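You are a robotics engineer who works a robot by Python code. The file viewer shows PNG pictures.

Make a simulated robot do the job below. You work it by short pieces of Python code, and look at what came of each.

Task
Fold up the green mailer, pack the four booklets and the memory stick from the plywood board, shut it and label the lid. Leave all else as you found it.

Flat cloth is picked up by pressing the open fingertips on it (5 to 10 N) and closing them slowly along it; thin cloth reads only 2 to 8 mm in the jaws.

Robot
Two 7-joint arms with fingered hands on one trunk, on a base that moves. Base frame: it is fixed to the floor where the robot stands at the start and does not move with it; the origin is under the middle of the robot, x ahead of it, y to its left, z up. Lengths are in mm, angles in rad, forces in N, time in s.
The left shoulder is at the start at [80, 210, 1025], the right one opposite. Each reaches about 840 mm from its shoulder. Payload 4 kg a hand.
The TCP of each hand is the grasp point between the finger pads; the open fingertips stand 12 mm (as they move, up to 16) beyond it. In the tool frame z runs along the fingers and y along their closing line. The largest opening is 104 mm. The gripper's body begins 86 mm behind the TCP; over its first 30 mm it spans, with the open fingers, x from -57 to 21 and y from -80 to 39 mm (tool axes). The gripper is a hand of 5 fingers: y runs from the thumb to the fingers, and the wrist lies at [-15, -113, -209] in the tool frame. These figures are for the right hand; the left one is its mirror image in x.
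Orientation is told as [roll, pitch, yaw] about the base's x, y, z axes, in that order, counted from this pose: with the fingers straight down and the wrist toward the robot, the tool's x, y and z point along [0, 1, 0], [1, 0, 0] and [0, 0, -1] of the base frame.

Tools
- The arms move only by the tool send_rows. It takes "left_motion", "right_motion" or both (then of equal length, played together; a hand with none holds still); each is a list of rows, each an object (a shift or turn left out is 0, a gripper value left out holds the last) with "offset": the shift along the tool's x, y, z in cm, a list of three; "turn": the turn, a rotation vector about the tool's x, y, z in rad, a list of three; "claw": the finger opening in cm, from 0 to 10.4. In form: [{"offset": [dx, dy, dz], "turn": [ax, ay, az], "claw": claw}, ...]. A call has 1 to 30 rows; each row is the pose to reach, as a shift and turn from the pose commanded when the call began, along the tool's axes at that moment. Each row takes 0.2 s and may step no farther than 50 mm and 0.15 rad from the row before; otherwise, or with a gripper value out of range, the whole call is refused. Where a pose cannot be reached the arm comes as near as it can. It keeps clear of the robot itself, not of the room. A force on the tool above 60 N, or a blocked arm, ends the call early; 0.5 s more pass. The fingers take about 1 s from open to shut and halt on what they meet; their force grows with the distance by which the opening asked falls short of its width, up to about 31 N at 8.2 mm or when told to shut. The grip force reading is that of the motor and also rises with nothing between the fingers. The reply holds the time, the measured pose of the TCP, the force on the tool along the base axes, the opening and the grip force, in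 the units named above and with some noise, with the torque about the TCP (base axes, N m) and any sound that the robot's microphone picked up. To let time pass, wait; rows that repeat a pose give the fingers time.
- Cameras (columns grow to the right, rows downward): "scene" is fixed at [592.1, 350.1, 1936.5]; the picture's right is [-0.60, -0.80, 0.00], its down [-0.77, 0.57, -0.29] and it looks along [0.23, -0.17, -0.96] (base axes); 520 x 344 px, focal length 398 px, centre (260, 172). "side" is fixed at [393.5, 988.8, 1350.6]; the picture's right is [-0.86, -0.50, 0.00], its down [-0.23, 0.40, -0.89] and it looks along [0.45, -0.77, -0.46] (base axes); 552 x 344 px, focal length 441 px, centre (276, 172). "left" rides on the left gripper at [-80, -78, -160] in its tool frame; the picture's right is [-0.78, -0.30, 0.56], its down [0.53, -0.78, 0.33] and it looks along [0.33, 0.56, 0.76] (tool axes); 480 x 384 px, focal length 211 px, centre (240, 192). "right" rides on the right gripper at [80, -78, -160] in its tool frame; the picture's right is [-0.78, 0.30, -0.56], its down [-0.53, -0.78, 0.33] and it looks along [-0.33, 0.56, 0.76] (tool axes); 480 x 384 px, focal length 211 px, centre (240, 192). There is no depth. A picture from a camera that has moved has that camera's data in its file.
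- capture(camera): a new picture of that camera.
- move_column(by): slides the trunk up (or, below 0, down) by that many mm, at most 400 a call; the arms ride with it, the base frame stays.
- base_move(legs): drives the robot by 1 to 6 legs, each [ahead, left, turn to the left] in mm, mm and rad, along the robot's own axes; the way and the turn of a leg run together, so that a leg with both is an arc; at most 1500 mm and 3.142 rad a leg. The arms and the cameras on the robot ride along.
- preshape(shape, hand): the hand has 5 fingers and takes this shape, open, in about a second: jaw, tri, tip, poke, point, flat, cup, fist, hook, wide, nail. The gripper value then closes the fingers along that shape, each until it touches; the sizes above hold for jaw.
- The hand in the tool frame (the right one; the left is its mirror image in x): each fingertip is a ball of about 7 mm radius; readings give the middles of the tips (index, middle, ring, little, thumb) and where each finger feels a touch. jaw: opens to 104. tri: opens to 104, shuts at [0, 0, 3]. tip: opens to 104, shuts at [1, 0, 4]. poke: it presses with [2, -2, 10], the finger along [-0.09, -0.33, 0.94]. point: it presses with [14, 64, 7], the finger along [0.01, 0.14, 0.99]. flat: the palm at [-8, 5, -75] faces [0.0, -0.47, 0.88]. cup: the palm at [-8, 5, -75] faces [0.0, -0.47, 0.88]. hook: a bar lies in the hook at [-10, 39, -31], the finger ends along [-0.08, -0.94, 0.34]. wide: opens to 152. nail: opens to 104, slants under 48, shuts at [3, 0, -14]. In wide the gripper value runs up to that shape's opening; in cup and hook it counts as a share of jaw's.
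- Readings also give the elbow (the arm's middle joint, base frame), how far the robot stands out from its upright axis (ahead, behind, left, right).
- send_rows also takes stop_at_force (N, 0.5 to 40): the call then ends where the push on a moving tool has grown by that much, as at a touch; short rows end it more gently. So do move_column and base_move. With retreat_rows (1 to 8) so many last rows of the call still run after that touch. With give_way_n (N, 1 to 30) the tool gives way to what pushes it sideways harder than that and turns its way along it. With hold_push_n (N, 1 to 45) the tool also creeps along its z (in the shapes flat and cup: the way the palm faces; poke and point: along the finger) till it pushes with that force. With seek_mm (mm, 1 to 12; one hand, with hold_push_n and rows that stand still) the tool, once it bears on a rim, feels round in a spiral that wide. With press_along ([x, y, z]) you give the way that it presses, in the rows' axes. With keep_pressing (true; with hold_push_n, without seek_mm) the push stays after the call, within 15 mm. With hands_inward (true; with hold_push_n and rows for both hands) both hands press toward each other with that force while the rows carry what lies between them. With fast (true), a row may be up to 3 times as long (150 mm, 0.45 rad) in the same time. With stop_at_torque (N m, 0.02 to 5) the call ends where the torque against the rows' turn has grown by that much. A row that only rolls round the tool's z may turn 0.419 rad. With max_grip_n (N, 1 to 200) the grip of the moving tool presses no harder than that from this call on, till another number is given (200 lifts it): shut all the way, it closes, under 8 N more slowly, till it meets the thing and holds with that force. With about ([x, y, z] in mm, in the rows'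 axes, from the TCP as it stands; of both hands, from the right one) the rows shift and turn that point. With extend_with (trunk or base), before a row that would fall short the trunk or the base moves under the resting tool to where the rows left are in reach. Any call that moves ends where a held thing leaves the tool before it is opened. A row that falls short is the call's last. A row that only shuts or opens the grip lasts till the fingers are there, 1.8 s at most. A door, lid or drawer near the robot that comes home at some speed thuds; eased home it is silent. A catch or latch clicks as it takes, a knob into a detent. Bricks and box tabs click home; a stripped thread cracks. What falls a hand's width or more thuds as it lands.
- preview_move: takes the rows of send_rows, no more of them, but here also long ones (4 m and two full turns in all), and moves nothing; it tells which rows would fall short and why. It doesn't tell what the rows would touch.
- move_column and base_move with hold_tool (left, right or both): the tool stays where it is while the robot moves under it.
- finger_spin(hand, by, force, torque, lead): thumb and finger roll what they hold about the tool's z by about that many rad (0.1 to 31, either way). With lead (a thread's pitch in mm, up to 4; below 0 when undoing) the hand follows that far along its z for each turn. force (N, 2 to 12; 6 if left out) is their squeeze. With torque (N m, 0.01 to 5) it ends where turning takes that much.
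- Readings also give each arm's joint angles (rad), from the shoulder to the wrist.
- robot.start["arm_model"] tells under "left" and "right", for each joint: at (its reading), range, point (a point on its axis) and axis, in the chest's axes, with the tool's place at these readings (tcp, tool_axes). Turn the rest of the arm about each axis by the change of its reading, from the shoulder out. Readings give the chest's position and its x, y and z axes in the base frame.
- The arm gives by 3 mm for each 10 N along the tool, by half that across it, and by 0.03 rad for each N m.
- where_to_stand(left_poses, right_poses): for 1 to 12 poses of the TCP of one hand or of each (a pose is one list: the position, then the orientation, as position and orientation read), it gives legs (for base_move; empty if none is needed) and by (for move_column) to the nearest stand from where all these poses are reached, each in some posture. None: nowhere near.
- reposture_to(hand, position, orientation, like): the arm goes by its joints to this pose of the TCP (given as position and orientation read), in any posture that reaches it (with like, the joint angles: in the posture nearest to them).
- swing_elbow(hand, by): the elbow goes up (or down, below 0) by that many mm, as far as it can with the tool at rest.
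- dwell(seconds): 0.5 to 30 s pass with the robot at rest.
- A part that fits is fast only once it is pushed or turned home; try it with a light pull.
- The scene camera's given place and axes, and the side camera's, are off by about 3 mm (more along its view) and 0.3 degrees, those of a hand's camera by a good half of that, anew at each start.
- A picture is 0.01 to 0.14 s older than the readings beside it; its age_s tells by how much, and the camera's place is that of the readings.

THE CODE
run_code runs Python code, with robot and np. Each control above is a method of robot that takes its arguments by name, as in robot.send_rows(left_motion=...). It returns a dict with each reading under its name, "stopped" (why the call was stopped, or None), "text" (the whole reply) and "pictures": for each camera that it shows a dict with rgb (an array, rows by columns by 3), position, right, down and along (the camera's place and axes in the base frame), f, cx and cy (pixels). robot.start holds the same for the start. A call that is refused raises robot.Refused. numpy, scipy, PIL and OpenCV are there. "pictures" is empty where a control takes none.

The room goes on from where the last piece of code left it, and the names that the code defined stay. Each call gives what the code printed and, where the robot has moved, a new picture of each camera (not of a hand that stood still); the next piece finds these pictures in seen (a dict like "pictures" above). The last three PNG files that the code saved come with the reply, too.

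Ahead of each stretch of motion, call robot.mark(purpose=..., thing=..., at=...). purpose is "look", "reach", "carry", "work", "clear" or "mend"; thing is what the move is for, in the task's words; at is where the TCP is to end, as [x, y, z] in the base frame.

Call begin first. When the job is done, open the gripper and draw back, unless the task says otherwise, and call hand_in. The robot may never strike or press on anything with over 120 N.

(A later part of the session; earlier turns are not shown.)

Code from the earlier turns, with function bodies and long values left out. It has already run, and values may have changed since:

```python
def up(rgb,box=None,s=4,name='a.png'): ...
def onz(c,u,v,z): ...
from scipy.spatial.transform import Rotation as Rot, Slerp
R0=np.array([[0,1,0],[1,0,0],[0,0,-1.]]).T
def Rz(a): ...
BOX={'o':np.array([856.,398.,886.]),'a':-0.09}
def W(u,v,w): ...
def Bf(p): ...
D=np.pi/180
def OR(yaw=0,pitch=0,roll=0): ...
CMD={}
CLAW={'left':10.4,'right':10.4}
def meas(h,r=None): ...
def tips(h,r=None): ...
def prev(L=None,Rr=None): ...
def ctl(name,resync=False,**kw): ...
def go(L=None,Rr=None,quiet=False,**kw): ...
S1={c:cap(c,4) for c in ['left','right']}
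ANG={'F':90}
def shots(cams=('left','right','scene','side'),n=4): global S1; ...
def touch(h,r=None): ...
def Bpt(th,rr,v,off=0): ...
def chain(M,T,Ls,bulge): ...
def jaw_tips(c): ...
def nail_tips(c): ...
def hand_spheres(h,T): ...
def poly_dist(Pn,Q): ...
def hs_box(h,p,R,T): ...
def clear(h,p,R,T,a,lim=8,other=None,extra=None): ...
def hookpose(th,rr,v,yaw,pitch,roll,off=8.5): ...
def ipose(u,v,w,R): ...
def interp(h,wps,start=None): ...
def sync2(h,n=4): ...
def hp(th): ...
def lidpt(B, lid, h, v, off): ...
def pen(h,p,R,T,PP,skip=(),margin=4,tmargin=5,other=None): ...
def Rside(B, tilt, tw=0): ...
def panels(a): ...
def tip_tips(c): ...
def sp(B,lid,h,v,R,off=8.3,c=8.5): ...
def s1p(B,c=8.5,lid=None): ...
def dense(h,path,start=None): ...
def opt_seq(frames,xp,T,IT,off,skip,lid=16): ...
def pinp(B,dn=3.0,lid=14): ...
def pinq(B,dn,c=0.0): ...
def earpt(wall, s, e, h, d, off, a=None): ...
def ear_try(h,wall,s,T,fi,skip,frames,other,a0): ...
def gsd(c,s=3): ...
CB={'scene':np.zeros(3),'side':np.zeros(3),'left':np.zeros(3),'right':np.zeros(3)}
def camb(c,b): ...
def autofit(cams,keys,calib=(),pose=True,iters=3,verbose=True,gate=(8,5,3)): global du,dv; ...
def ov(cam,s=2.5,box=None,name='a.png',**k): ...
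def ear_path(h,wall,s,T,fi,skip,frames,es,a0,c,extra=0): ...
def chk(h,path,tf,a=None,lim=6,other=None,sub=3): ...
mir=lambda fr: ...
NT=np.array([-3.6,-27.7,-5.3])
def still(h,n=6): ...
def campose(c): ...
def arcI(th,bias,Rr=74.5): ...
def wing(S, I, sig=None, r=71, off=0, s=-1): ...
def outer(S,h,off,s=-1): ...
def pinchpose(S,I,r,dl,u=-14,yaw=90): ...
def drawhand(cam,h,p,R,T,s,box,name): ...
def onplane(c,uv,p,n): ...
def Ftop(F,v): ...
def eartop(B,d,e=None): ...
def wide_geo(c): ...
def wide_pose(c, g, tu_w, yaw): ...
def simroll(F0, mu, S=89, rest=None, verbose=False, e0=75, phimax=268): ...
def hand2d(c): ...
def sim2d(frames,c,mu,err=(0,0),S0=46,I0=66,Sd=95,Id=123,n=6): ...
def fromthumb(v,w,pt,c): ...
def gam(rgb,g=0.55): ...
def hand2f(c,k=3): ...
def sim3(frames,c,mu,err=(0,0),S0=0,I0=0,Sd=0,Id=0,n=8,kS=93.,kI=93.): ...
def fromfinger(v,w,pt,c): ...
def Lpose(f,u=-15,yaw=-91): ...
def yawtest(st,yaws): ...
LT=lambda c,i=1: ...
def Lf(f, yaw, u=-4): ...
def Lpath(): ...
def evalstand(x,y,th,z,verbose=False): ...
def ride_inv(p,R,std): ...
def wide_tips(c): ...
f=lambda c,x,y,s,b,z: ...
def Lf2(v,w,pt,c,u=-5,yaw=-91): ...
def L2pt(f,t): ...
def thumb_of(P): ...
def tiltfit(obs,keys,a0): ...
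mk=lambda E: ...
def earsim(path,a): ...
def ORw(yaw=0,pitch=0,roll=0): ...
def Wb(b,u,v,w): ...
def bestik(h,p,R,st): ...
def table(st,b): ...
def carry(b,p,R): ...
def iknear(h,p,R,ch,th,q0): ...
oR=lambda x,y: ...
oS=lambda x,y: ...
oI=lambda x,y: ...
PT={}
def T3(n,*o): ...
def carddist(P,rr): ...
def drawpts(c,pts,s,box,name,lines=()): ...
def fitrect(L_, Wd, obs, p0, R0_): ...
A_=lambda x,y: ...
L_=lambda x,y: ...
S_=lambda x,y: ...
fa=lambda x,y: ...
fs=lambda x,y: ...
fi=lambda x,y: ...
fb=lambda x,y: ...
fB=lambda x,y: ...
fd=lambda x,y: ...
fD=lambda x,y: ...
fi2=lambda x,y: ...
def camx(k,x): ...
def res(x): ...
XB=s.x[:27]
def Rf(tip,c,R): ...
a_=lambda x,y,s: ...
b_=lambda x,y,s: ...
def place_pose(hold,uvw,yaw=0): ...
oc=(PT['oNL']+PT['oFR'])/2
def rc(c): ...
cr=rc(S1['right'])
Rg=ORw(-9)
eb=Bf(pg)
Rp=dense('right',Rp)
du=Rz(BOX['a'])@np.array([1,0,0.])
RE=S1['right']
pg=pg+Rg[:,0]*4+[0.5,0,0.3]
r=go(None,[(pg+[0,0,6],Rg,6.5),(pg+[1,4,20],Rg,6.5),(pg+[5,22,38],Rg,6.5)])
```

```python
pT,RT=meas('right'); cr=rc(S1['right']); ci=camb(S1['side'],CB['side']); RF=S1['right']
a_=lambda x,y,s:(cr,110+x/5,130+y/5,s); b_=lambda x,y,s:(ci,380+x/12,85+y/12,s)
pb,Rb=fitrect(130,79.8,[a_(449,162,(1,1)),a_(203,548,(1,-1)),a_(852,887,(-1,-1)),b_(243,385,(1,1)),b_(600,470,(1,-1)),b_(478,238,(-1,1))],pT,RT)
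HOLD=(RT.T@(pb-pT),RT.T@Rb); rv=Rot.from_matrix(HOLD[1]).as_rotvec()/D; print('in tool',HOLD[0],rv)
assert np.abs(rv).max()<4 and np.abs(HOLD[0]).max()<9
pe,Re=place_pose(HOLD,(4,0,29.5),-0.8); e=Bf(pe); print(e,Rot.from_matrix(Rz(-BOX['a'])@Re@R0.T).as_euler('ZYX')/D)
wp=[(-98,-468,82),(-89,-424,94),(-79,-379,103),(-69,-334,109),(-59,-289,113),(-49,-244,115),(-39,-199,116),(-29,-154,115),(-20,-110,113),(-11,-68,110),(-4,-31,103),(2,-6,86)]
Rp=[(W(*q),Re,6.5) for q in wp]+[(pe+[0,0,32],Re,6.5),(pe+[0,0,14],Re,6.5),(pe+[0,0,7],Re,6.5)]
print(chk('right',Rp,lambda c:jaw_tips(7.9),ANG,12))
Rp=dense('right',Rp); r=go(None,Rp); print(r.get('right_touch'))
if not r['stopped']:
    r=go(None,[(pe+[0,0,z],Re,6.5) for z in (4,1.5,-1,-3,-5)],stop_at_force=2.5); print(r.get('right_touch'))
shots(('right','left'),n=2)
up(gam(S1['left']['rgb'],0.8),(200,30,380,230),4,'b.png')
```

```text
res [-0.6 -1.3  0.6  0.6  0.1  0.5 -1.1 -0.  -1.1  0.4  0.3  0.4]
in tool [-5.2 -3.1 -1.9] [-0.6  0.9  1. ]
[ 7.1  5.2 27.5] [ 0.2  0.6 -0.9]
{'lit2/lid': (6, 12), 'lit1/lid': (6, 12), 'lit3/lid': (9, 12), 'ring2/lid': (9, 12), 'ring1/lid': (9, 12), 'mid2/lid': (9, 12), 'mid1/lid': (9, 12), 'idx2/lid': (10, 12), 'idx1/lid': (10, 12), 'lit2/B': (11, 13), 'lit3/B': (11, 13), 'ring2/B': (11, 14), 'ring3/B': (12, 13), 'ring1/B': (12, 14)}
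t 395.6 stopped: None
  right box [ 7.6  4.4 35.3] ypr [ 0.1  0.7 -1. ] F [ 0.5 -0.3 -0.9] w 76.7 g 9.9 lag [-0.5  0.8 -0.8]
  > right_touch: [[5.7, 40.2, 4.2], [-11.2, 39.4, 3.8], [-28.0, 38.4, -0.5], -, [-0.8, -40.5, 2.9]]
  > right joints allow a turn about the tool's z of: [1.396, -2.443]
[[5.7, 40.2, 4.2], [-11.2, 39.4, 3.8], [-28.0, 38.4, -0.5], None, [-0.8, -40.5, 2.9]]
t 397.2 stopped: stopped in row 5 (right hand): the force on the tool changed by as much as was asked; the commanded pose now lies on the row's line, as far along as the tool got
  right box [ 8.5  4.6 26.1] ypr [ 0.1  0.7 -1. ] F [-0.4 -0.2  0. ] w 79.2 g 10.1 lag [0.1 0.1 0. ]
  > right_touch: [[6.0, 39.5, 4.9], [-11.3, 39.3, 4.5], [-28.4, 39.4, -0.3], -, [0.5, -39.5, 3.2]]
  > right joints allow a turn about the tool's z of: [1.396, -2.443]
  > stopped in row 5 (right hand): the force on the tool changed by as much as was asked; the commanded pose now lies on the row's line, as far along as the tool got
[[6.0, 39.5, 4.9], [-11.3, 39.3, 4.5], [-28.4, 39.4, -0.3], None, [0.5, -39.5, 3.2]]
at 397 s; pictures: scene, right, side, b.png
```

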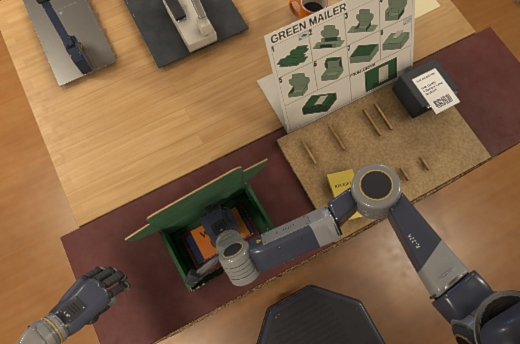

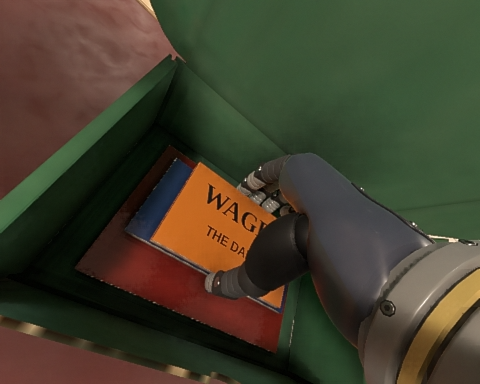

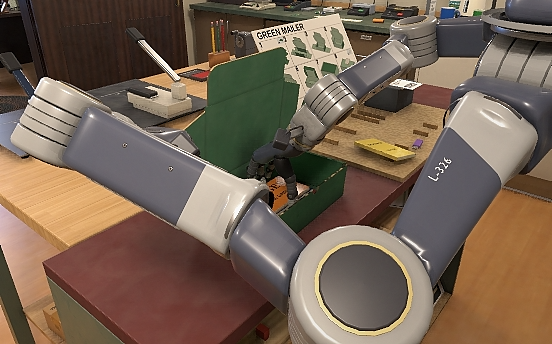

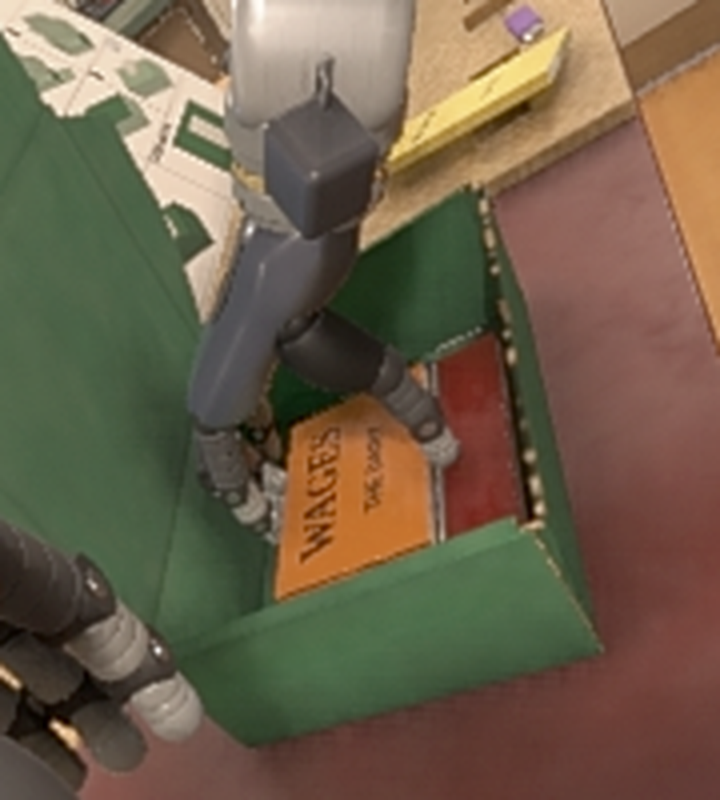

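```python
p0,Ra=CMD['right']
robot.mark(purpose='clear',thing='orange booklet',at=W(-6,-5,98).round().tolist())
r=go(None,[(p0,Ra,8.9),(p0-du*2+[0,0,12],Ra,9.0),(p0-du*5+[0,0,42],OR(2,0,0),9.0),(W(-8,-8,98),OR(7,0,0),9.0)])
shots(('right',),n=2); RG=S1['right']
yc=np.mean([PT[k] for k in ('yNL','yFL','yFR','yNR')],0); ad=np.array([0.933,-0.36,0]); fdir=np.array([0.36,0.933,0])
Rg=ORw(69,-6); pg=yc+ad*21-fdir*0.6; pg[2]=909.6; eb=Bf(pg); print(pg,eb); yg=69-BOX['a']/D
wp=[(-20,-45,110,14,0),(-29,-88,113,22,-1),(-36,-130,112,30,-1.5),(-42,-172,108,38,-2),(-47,-212,102,46,-3),(-51,-250,94,54,-4),(-54,-285,84,61,-5),(-55.5,-315,72,68,-5.5),(eb[0],eb[1]+8,58,yg-2,-6)]
Rp=[(W(u,v,w),OR(y,p,0),9.0) for u,v,w,y,p in wp]+[(pg+[0,0,17],Rg,8.9)]
print(chk('right',Rp,jaw_tips,ANG,15))
robot.mark(purpose='reach',thing='yellow booklet',at=pg.round().tolist())
Rp=dense('right',Rp); r=go(None,Rp); print(r['right_position'],tips('right'))
shots(('right','side'),n=3)
drawpts(rc(S1['right']),list(tips('right'))+[t-[0,0,17] for t in tips('right')]+[PT['ylN'],PT['ylF']],4,(60,90,340,350),'a.png',[[PT[k] for k in ('yNL','yFL','yFR','yNR')]])
up(gam(RG['rgb'],0.8),None,2,'b.png')
```

```text
t 399.2 stopped: None
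  right box [-10.4 -10.8  96.5] ypr [ 7.1 -0.1  0.2] F [ 0.5 -0.   0. ] w 90.6 g 0.1 lag [2.4 2.8 1.5]
  > right joints allow a turn about the tool's z of: [1.745, -2.618]
[676.1   4.6 909.6] [ -56.4 -345.1   28.6]
{'lit2/lid': (12, 0), 'lit1/lid': (12, 0), 'lit3/lid': (13, 0)}
t 402.2 stopped: None
  right box [ -58.1 -347.1   43.7] ypr [75.4 -6.4  0.1] F [0.5 0.2 0.5] w 90.6 g 0.0 lag [1.7 2.1 1.9]
  > right joints allow a turn about the tool's z of: [0.698, -2.269]
[674.2, 2.7, 924.7] [[686.7  53.1 926.2]
 [703.4  47.2 926.2]
 [718.8  41.2 930.6]
 [730.2  34.1 946.7]
 [655.5 -46.1 915.4]]
at 402 s; pictures: scene, right, side, a.png, b.png
```

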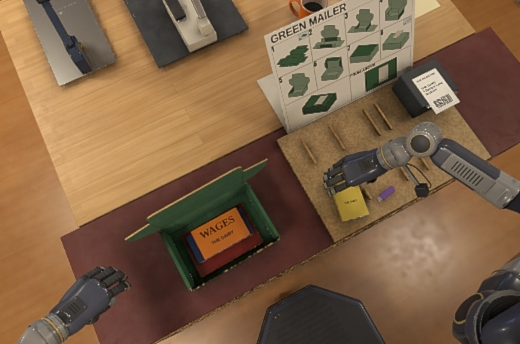

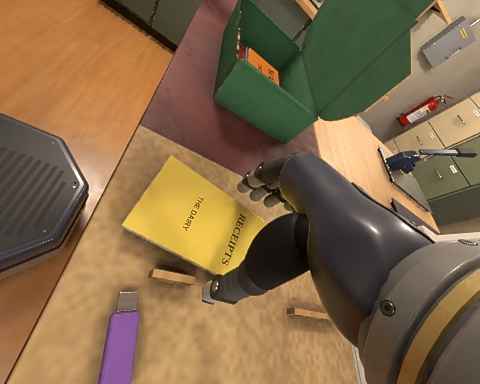

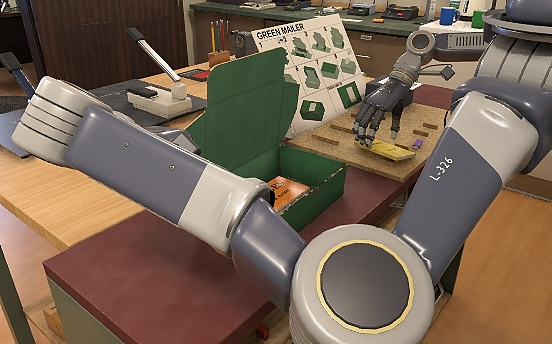

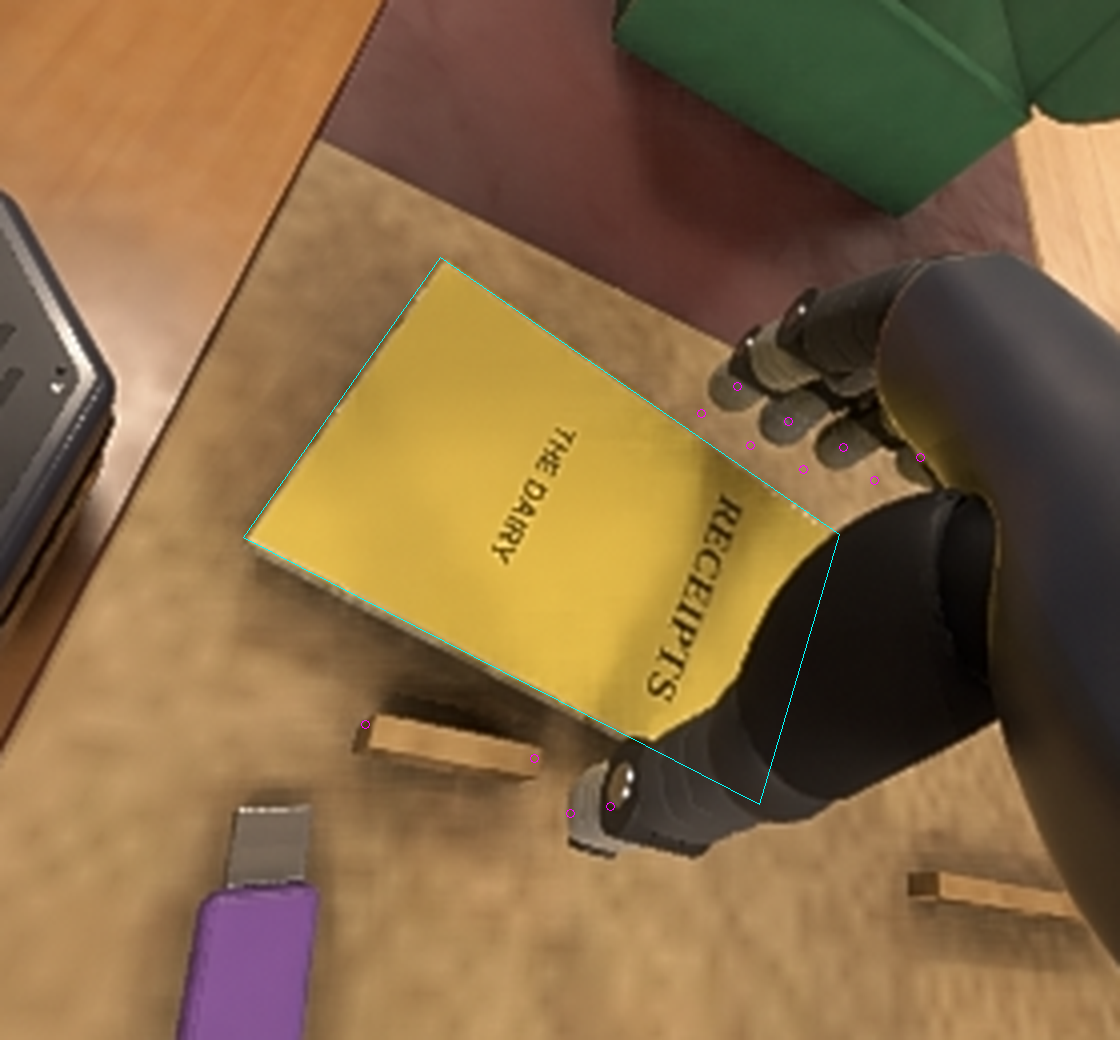

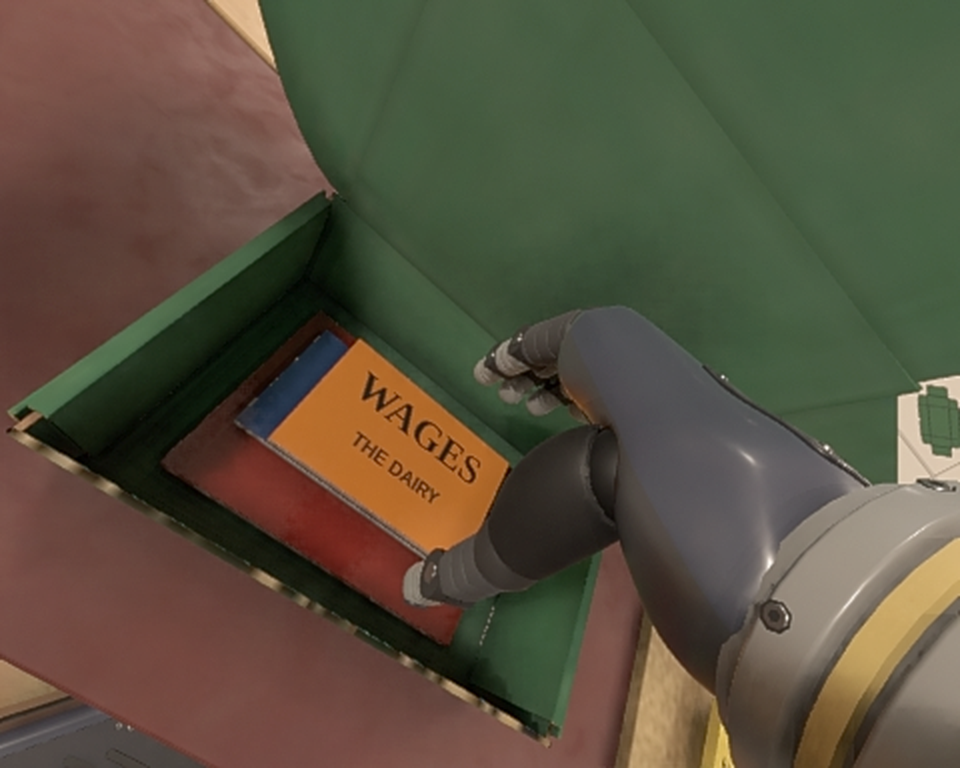

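```python
pc=pg+[2,1.5,0]
r=go(None,[(pc+[0,0,z],Rg,8.8) for z in (11,6,3,1,-0.5)],stop_at_force=2.5); print(r['right_position'],tips('right'),r.get('right_touch'))
p0=CMD['right'][0]
r=go(None,[(p0,Rg,8.0),(p0,Rg,6.0)],max_grip_n=11); print(r['right_position'],r['right_fingertips'],r.get('right_touch'))
robot.mark(purpose='carry',thing='yellow booklet',at=W(6,-20,38).round().tolist())
r=go(None,[(p0+[0,0,6],Rg,6),(p0+[0,2,20],Rg,6),(p0+[2,12,40],ORw(67,-5),6)]); print(r.get('right_touch'),r['right_fingertips'])
shots(('right','side'),n=3)
up(S1['right']['rgb'],(90,110,330,340),5,'a.png'); up(S1['side']['rgb'],(345,100,435,170),12,'b.png')
```

```text
t 403.7 stopped: None
  right box [ -53.4 -344.    27.6] ypr [75.4 -6.4  0.1] F [ 0.7  0.6 -0.4] w 89.3 g 0.0 lag [-1.2  0.6  0.5]
  > right joints allow a turn about the tool's z of: [0.698, -2.269]
[679.2, 5.3, 908.6] [[691.7  55.7 910.1]
 [708.4  49.8 910.1]
 [723.8  43.5 913.7]
 [736.9  36.8 930.1]
 [661.  -42.6 899.7]] None
t 405.0 stopped: None
  right box [ -53.5 -343.9   28.1] ypr [75.4 -6.1  0.2] F [-0.1 -1.5  2.2] w 77.5 g 11.2 lag [-1.   0.6  0. ]
  > left_mean force: [0.16, -0.27, -0.07]
  > right_mean force: [-0.08, -0.31, 1.0]
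  > right_touch: [[6.9, 39.1, 5.2], [-11.0, 38.7, 4.3], [-28.0, 38.8, 0.9], -, [0.7, -38.0, 4.8]]
  > right joints allow a turn about the tool's z of: [0.698, -2.269]
[679.1, 5.4, 909.1] [[5.8, 45.0, 5.3], [-10.6, 44.8, 4.2], [-27.3, 43.9, -0.3], [-42.4, 42.5, -13.3], [-0.2, -41.7, 3.9]] [[6.9, 39.1, 5.2], [-11.0, 38.7, 4.3], [-28.0, 38.8, 0.9], None, [0.7, -38.0, 4.8]]
t 406.1 stopped: None
  right box [ -54.7 -331.8   66.8] ypr [73.2 -5.   0. ] F [-0.9  0.4 -0.7] w 73.1 g 11.4 lag [0.9 0.6 1.3]
  > right_touch: [[5.9, 39.2, 4.9], [-11.2, 38.5, 4.4], [-28.3, 38.2, 0.7], -, [0.3, -36.2, 2.4]]
  > right joints allow a turn about the tool's z of: [0.698, -2.443]
[[5.9, 39.2, 4.9], [-11.2, 38.5, 4.4], [-28.3, 38.2, 0.7], None, [0.3, -36.2, 2.4]] [[5.8, 45.0, 5.3], [-11.3, 44.1, 3.5], [-27.3, 43.9, -0.3], [-42.4, 41.6, -13.1], [0.3, -42.6, 3.2]]
at 406 s; pictures: scene, right, side, a.png, b.png
```

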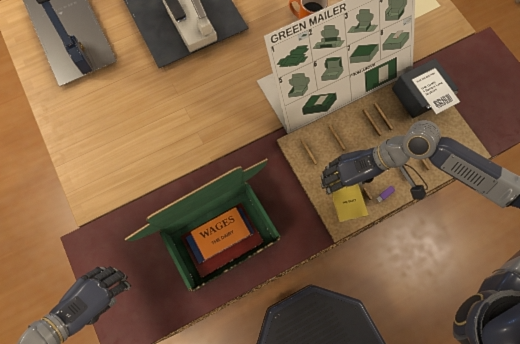

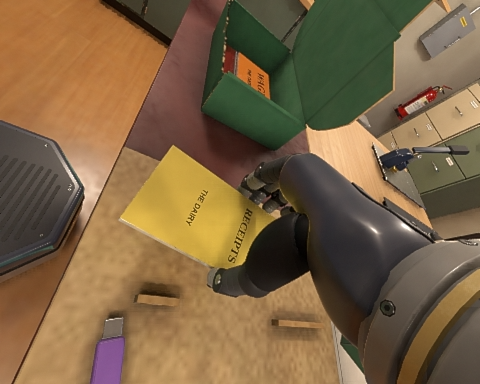

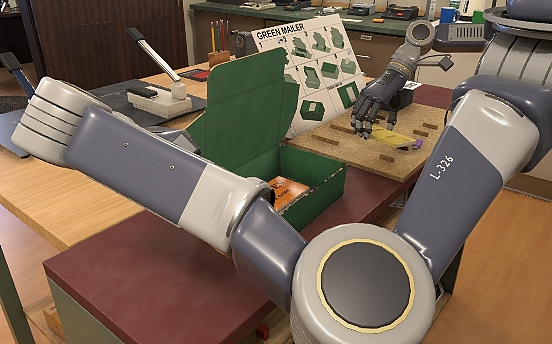

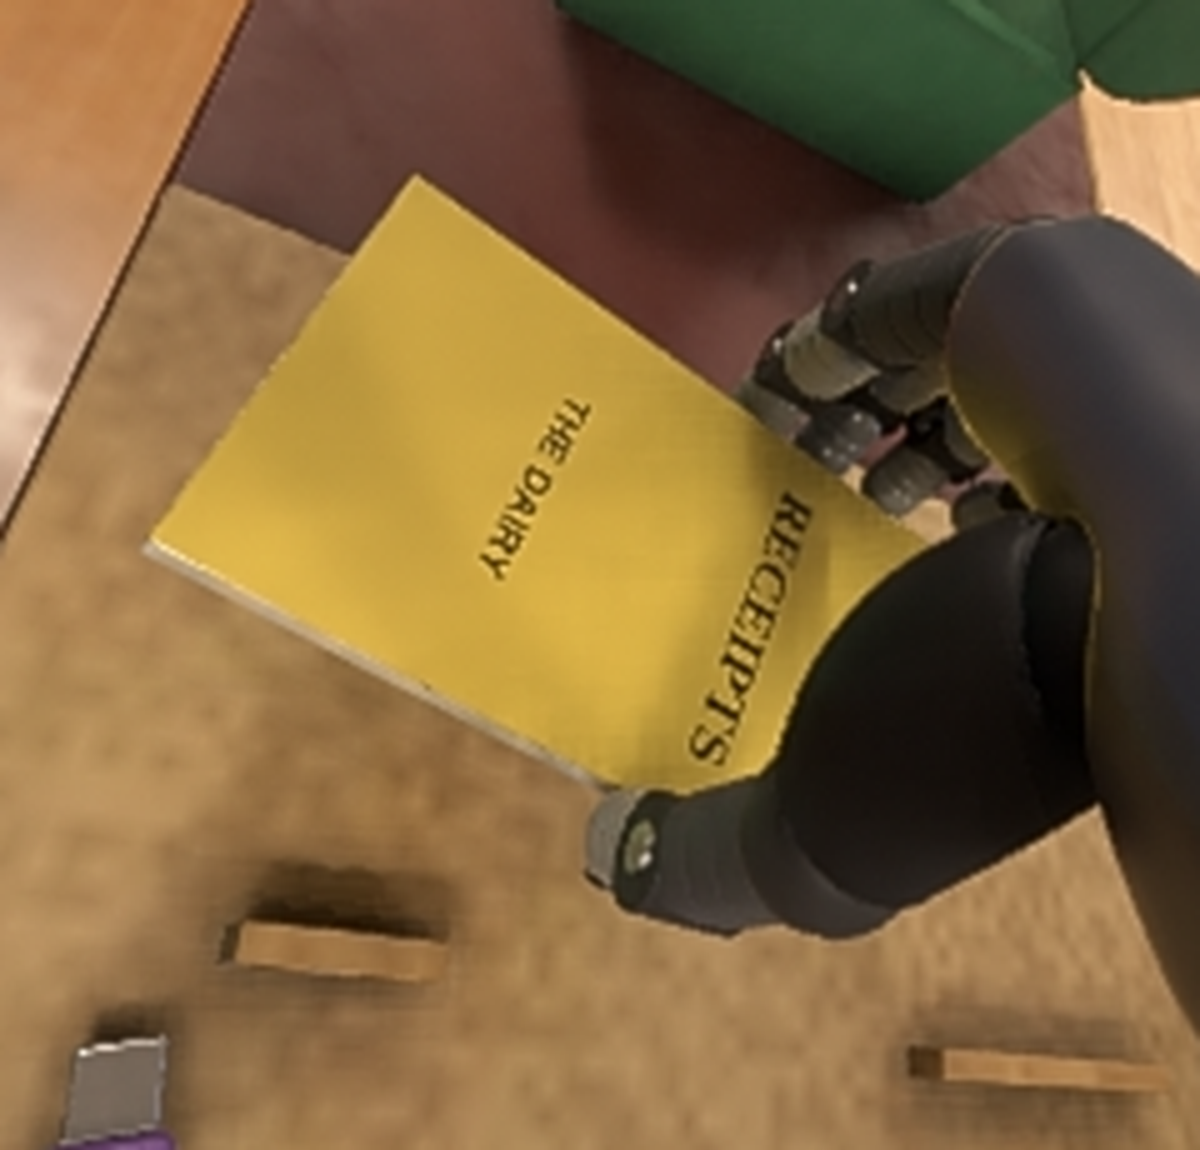

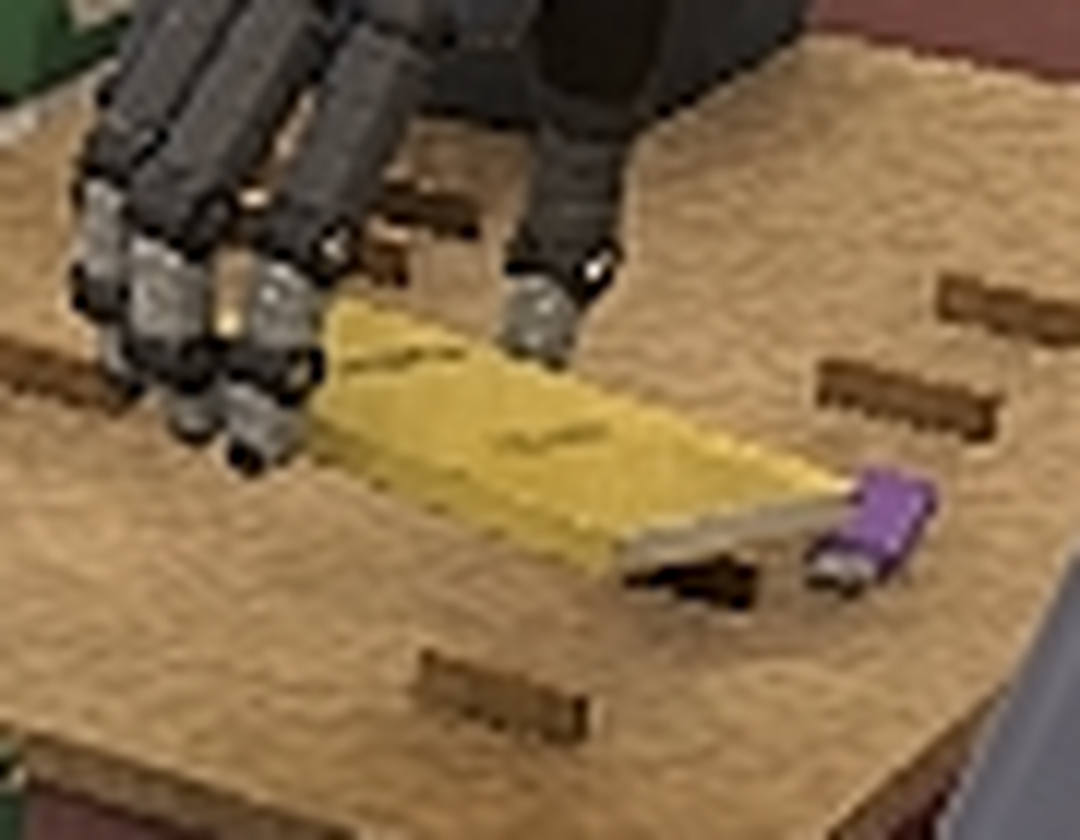

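```python
pT,RT=meas('right'); cr=rc(S1['right']); ci=camb(S1['side'],CB['side']); RH=S1['right']
a_=lambda x,y,s:(cr,90+x/5,110+y/5,s); b_=lambda x,y,s:(ci,345+x/12,100+y/12,s)
pb,Rb=fitrect(130,75.2,[a_(417,173,(1,1)),a_(151,537,(1,-1)),b_(612,538,(1,1)),b_(862,490,(1,-1)),b_(345,296,(-1,-1))],pT,RT)
HOLD=(RT.T@(pb-pT),RT.T@Rb); rv=Rot.from_matrix(HOLD[1]).as_rotvec()/D; print('in tool',HOLD[0],rv)
pe,Re=place_pose(HOLD,(5,0,37.5),-0.8); e=Bf(pe); ee=Rot.from_matrix(Rz(-BOX['a'])@Re@R0.T).as_euler('ZYX')/D; print(e,ee)
assert np.abs(rv).max()<6
wp=[(-52,-310,88,66),(-47,-280,103,58),(-42,-245,112,50),(-36,-208,116,42),(-30,-170,118,34),(-24,-132,117,26),(-17,-96,115,18),(-10,-64,111,11),(-3,-40,104,5),(e[0]-2,e[1]-4,88,ee[0]+1.5)]
Rp=[(W(u,v,w),OR(y,-5+(ee[1]+5)*(i+1)/10,ee[2]*(i+1)/10),6) for i,(u,v,w,y) in enumerate(wp)]+[(pe+[0,0,28],Re,6),(pe+[0,0,13],Re,6),(pe+[0,0,7],Re,6)]
print(chk('right',Rp,lambda c:jaw_tips(7.4),ANG,12))
Rp=dense('right',Rp); r=go(None,Rp); print(r.get('right_touch'))
if not r['stopped']:
    r=go(None,[(pe+[0,0,z],Re,6) for z in (4,1.5,-1,-3,-5)],stop_at_force=2.5); print(r.get('right_touch'))
shots(('right','left'),n=2)
up(gam(S1['left']['rgb'],0.8),(200,30,380,230),4,'b.png')
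```

```text
res [ 0.  -0.2 -0.1  0.2 -0.4  0.3 -0.4 -0.3  0.1  0. ]
in tool [24.3  0.3 -1.1] [-1.3  0.7  0.3]
[  4.5 -24.3  36.7] [-0.5  1.4 -0.7]
{'lit2/lid': (7, 9), 'lit1/lid': (7, 9), 'lit3/lid': (10, 9), 'ring2/lid': (10, 9), 'ring1/lid': (10, 9), 'mid2/lid': (10, 9), 'mid1/lid': (10, 9), 'idx2/lid': (11, 9), 'idx1/lid': (11, 9)}
t 409.8 stopped: None
  right box [  4.3 -24.8  43.1] ypr [-0.1  1.4 -0.6] F [ 0.7  0.1 -0.3] w 73.2 g 11.0 lag [0.2 0.5 0.6]
  > right_touch: [[6.4, 39.3, 5.1], [-10.3, 39.1, 4.0], [-28.3, 39.1, -0.8], -, [-0.3, -35.7, 3.2]]
  > right joints allow a turn about the tool's z of: [1.571, -2.618]
[[6.4, 39.3, 5.1], [-10.3, 39.1, 4.0], [-28.3, 39.1, -0.8], None, [-0.3, -35.7, 3.2]]
t 411.1 stopped: stopped in row 4 (right hand): the force on the tool changed by as much as was asked; the commanded pose now lies on the row's line, as far along as the tool got
  right box [  5.2 -24.2  37.8] ypr [-0.1  1.1 -0.6] F [-0.2 -0.8  0.9] w 74.0 g 10.4 lag [ 0.1  0.2 -0.3]
  > right_touch: [[6.5, 40.6, 5.5], [-10.3, 39.1, 5.3], [-27.0, 38.5, -0.5], -, [-0.4, -36.3, 2.6]]
  > right joints allow a turn about the tool's z of: [1.571, -2.618]
  > stopped in row 4 (right hand): the force on the tool changed by as much as was asked; the commanded pose now lies on the row's line, as far along as the tool got
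[[6.5, 40.6, 5.5], [-10.3, 39.1, 5.3], [-27.0, 38.5, -0.5], None, [-0.4, -36.3, 2.6]]
at 411 s; pictures: scene, right, side, b.png
```

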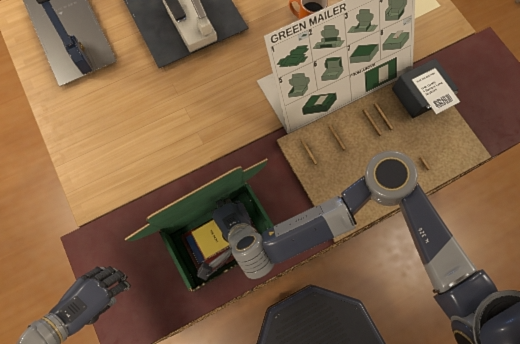

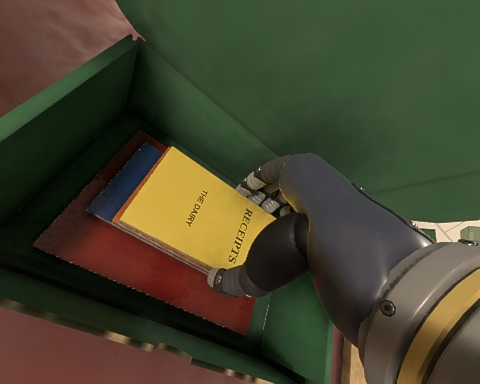

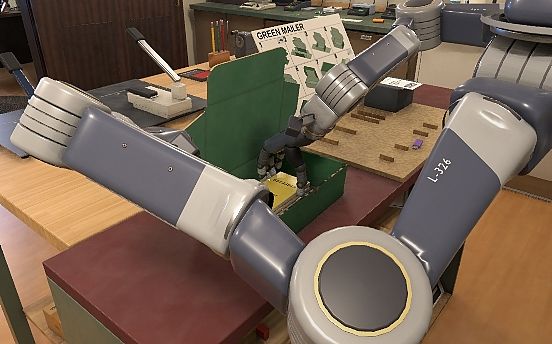

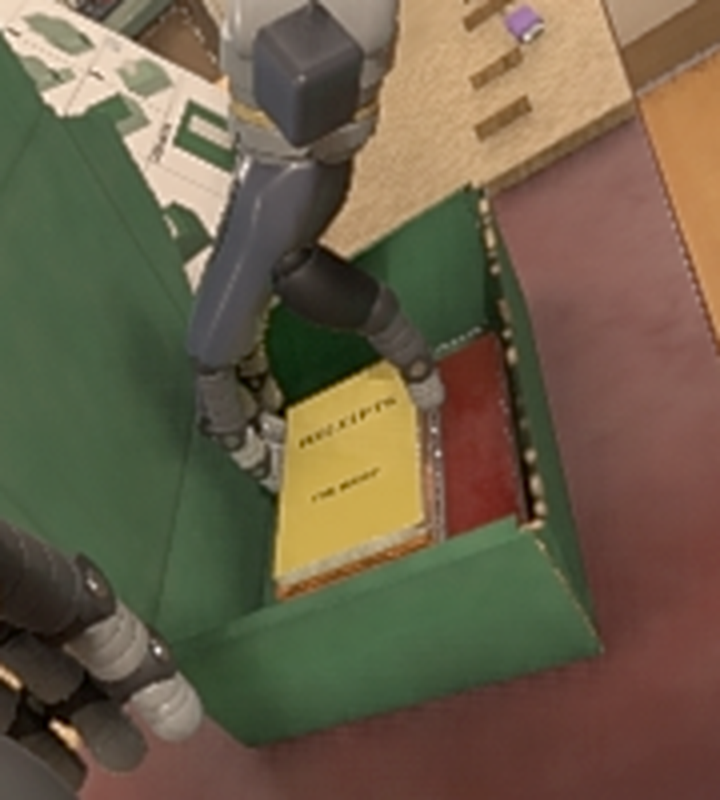

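```python
p0,Ra=CMD['right']
robot.mark(purpose='clear',thing='yellow booklet',at=W(-6,-35,96).round().tolist())
r=go(None,[(p0,Ra,8.6),(p0-du*1+[0,0,12],Ra,8.7),(p0-du*4+[0,0,38],OR(1,0,0),9.0),(W(-8,-40,97),OR(2,0,0),9.4)])
shots(('right',),n=2); RG=S1['right']
print(NT)
for c in (1.9,2.9,4,5): print(c,nail_tips(c).tolist())
# stick from all hand views
up(RE['rgb'],(35,160,155,235),8,'a.png'); up(RH['rgb'],(70,300,160,384),8,'b.png'); up(gam(RG['rgb'],0.8),None,2,'c.png')
```

```text
t 413.1 stopped: None
  right box [-10.4 -40.1  98.4] ypr [1.8 0.2 0.2] F [ 0.4 -0.1 -0.8] w 95.7 g 0.1 lag [ 2.4  0.1 -1.4]
  > right joints allow a turn about the tool's z of: [1.92, -2.967]
[ -3.6 -27.7  -5.3]
1.9 [[1.0, 16.0, -13.886], [-9.3, -3.9, -47.6], [-25.5, -7.0, -55.2], [-37.3, -8.2, -62.3], [1.0, -17.2, -14.686]]
2.9 [[1.0, 21.0, -13.825999999999999], [-9.3, -3.9, -47.6], [-25.5, -7.0, -55.2], [-37.3, -8.2, -62.3], [1.0, -22.2, -14.626]]
4 [[1.0, 26.5, -13.76], [-9.3, -3.9, -47.6], [-25.5, -7.0, -55.2], [-37.3, -8.2, -62.3], [1.0, -27.7, -14.56]]
5 [[1.0, 31.5, -13.7], [-9.3, -3.9, -47.6], [-25.5, -7.0, -55.2], [-37.3, -8.2, -62.3], [1.0, -32.7, -14.5]]
at 413 s; pictures: scene, right, side, a.png, b.png, c.png
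```

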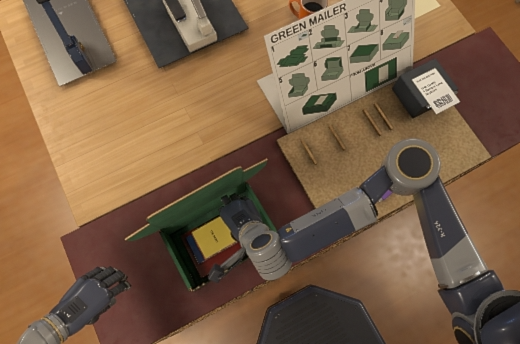

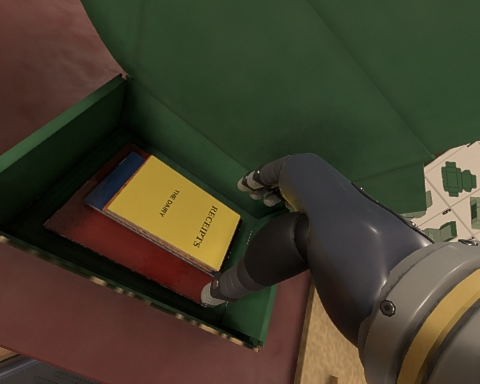

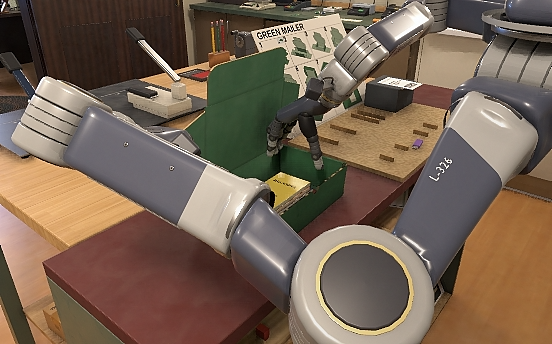

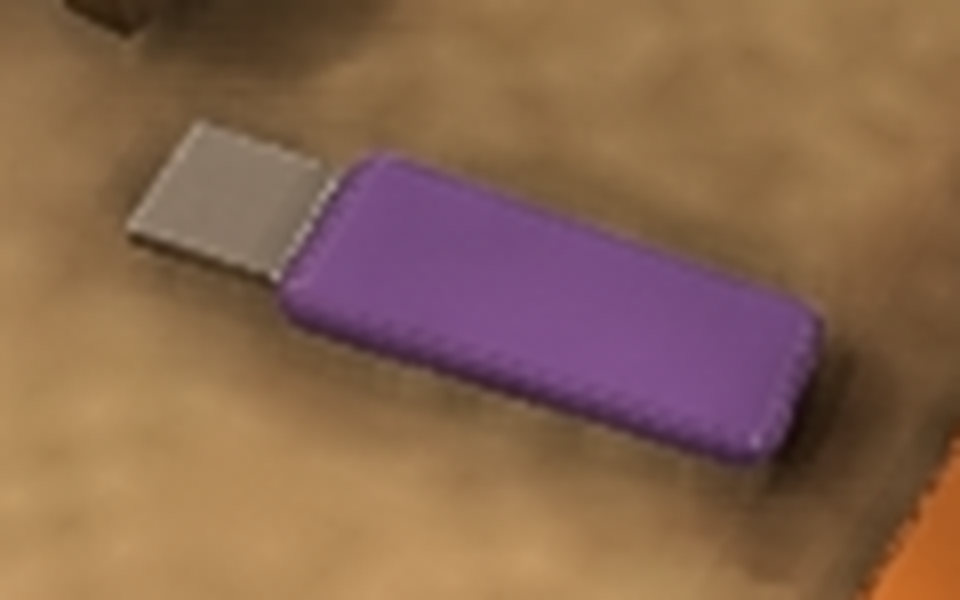

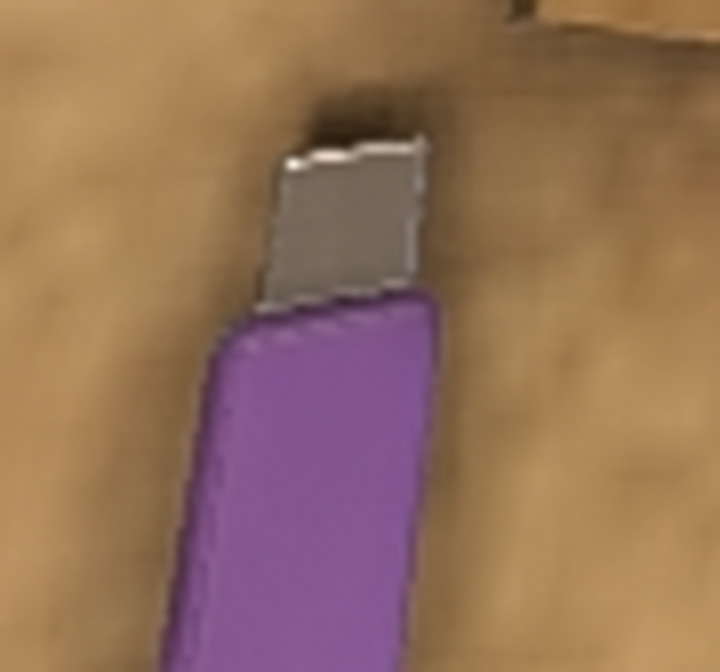

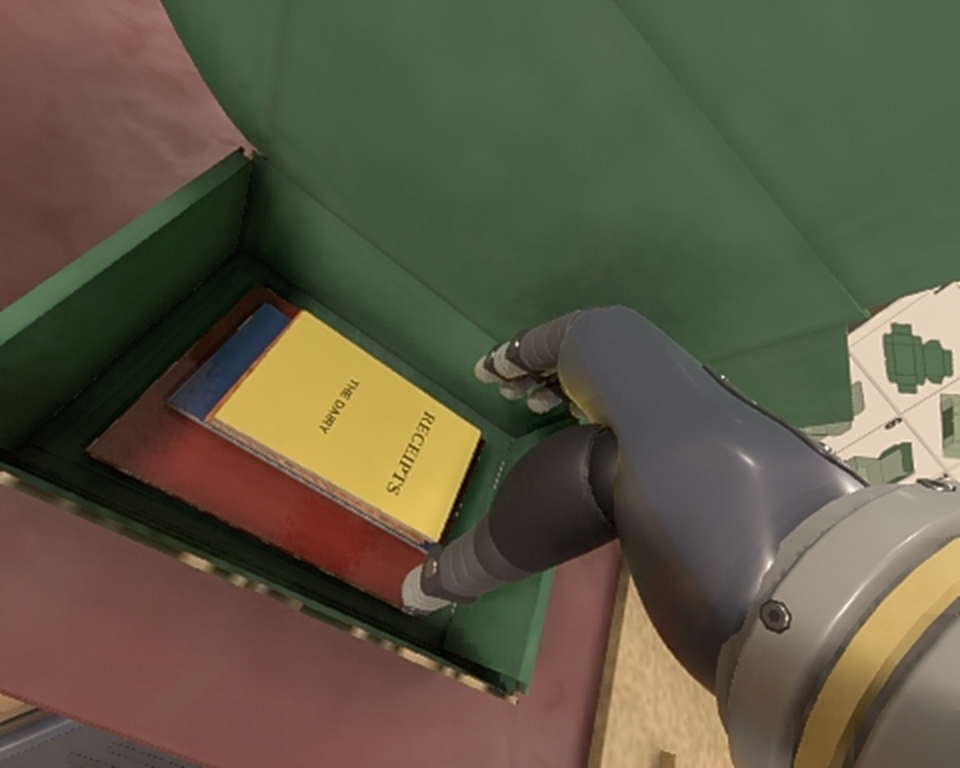

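```python
ce=rc(RE); print([onz(ce,35+x/8,160+y/8,900.5) for x,y in [(375,150),(823,315),(285,292),(765,445)]])
Rg=ORw(1); pg=np.array([598.3,-77,887.7]); eb=Bf(pg); print(eb); yg=1-BOX['a']/D
wp=[(-22,-82,105),(-35,-126,105),(-48,-170,101),(-61,-214,95),(-74,-258,88),(-87,-302,81),(-100,-346,73),(-112,-388,64),(eb[0]+3,eb[1]+12,54),(eb[0],eb[1],48)]
Rp=[(W(*q),OR(2+(yg-2)*(i+1)/10,0,0),10.0) for i,q in enumerate(wp)]
robot.mark(purpose='reach',thing='memory stick',at=pg.round().tolist())
r=go(None,dense('right',Rp))
r=ctl('preshape',shape='nail',hand='right'); CLAW['right']=10.4
Rp=[(pg+[0,0,z],Rg,c) for z,c in ((38,8.4),(33,6.4),(27,4.6),(19,3.3),(11,2.9),(7,2.9))]
r=go(None,Rp); print(r['right_position'],r['right_fingertips'],tips('right')[[0,4]])
shots(('right','side'),n=3)
drawpts(rc(S1['right']),list(tips('right')[[0,4]]),8,(170,160,310,300),'a.png',[[np.array([x,y,900.5]) for x,y in ((588.7,-57),(606.7,-57),(607.3,-99),(589.3,-99))]])
up(S1['side']['rgb'],(385,110,445,165),14,'b.png')
```

```text
[array([606.9, -54.6, 900.5]), array([607.7, -96.2, 900.5]), array([591.4, -54.9, 900.5]), array([592.7, -96.5, 900.5])]
[-125.1 -434.4    6.7]
t 416.2 stopped: None
  right box [-128.8 -431.1   49.7] ypr [ 6.9  0.1 -0.2] F [-0.4  0.7 -0.1] w 94.9 g 0.1 lag [ 3.7 -3.3 -1.7]
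  > right joints allow a turn about the tool's z of: [2.269, 0.0]
t 417.1 stopped: None
  left box [-15.1 248.7 153.9] ypr [-70.8 -17.    0.2] F [ 0.   0.  -0.7] w 29.6 g 0.1 lag [-1.1  0.2 -0.8]
  right box [-128.9 -431.    49.8] ypr [ 6.9  0.1 -0.2] F [-0.1 -0.   0.6] w 100.6 g 0.1 lag [ 3.8 -3.4 -1.8]
t 418.8 stopped: None
  right box [-127.9 -433.7   16. ] ypr [ 6.9  0.2 -0.2] F [-0.2  0.4 -0.2] w 30.5 g 3.9 lag [ 2.8 -0.7 -2.3]
  > right joints allow a turn about the tool's z of: [2.269, -0.175]
[595.6, -76.0, 897.0] [[2.2, 20.2, -14.2], [-9.4, -4.2, -47.2], [-24.9, -7.1, -55.6], [-36.7, -8.2, -62.1], [0.9, -23.7, -15.4]] [[615.8 -73.5 911.1]
 [571.9 -75.4 912.5]]
at 419 s; pictures: scene, right, side, a.png, b.png
```

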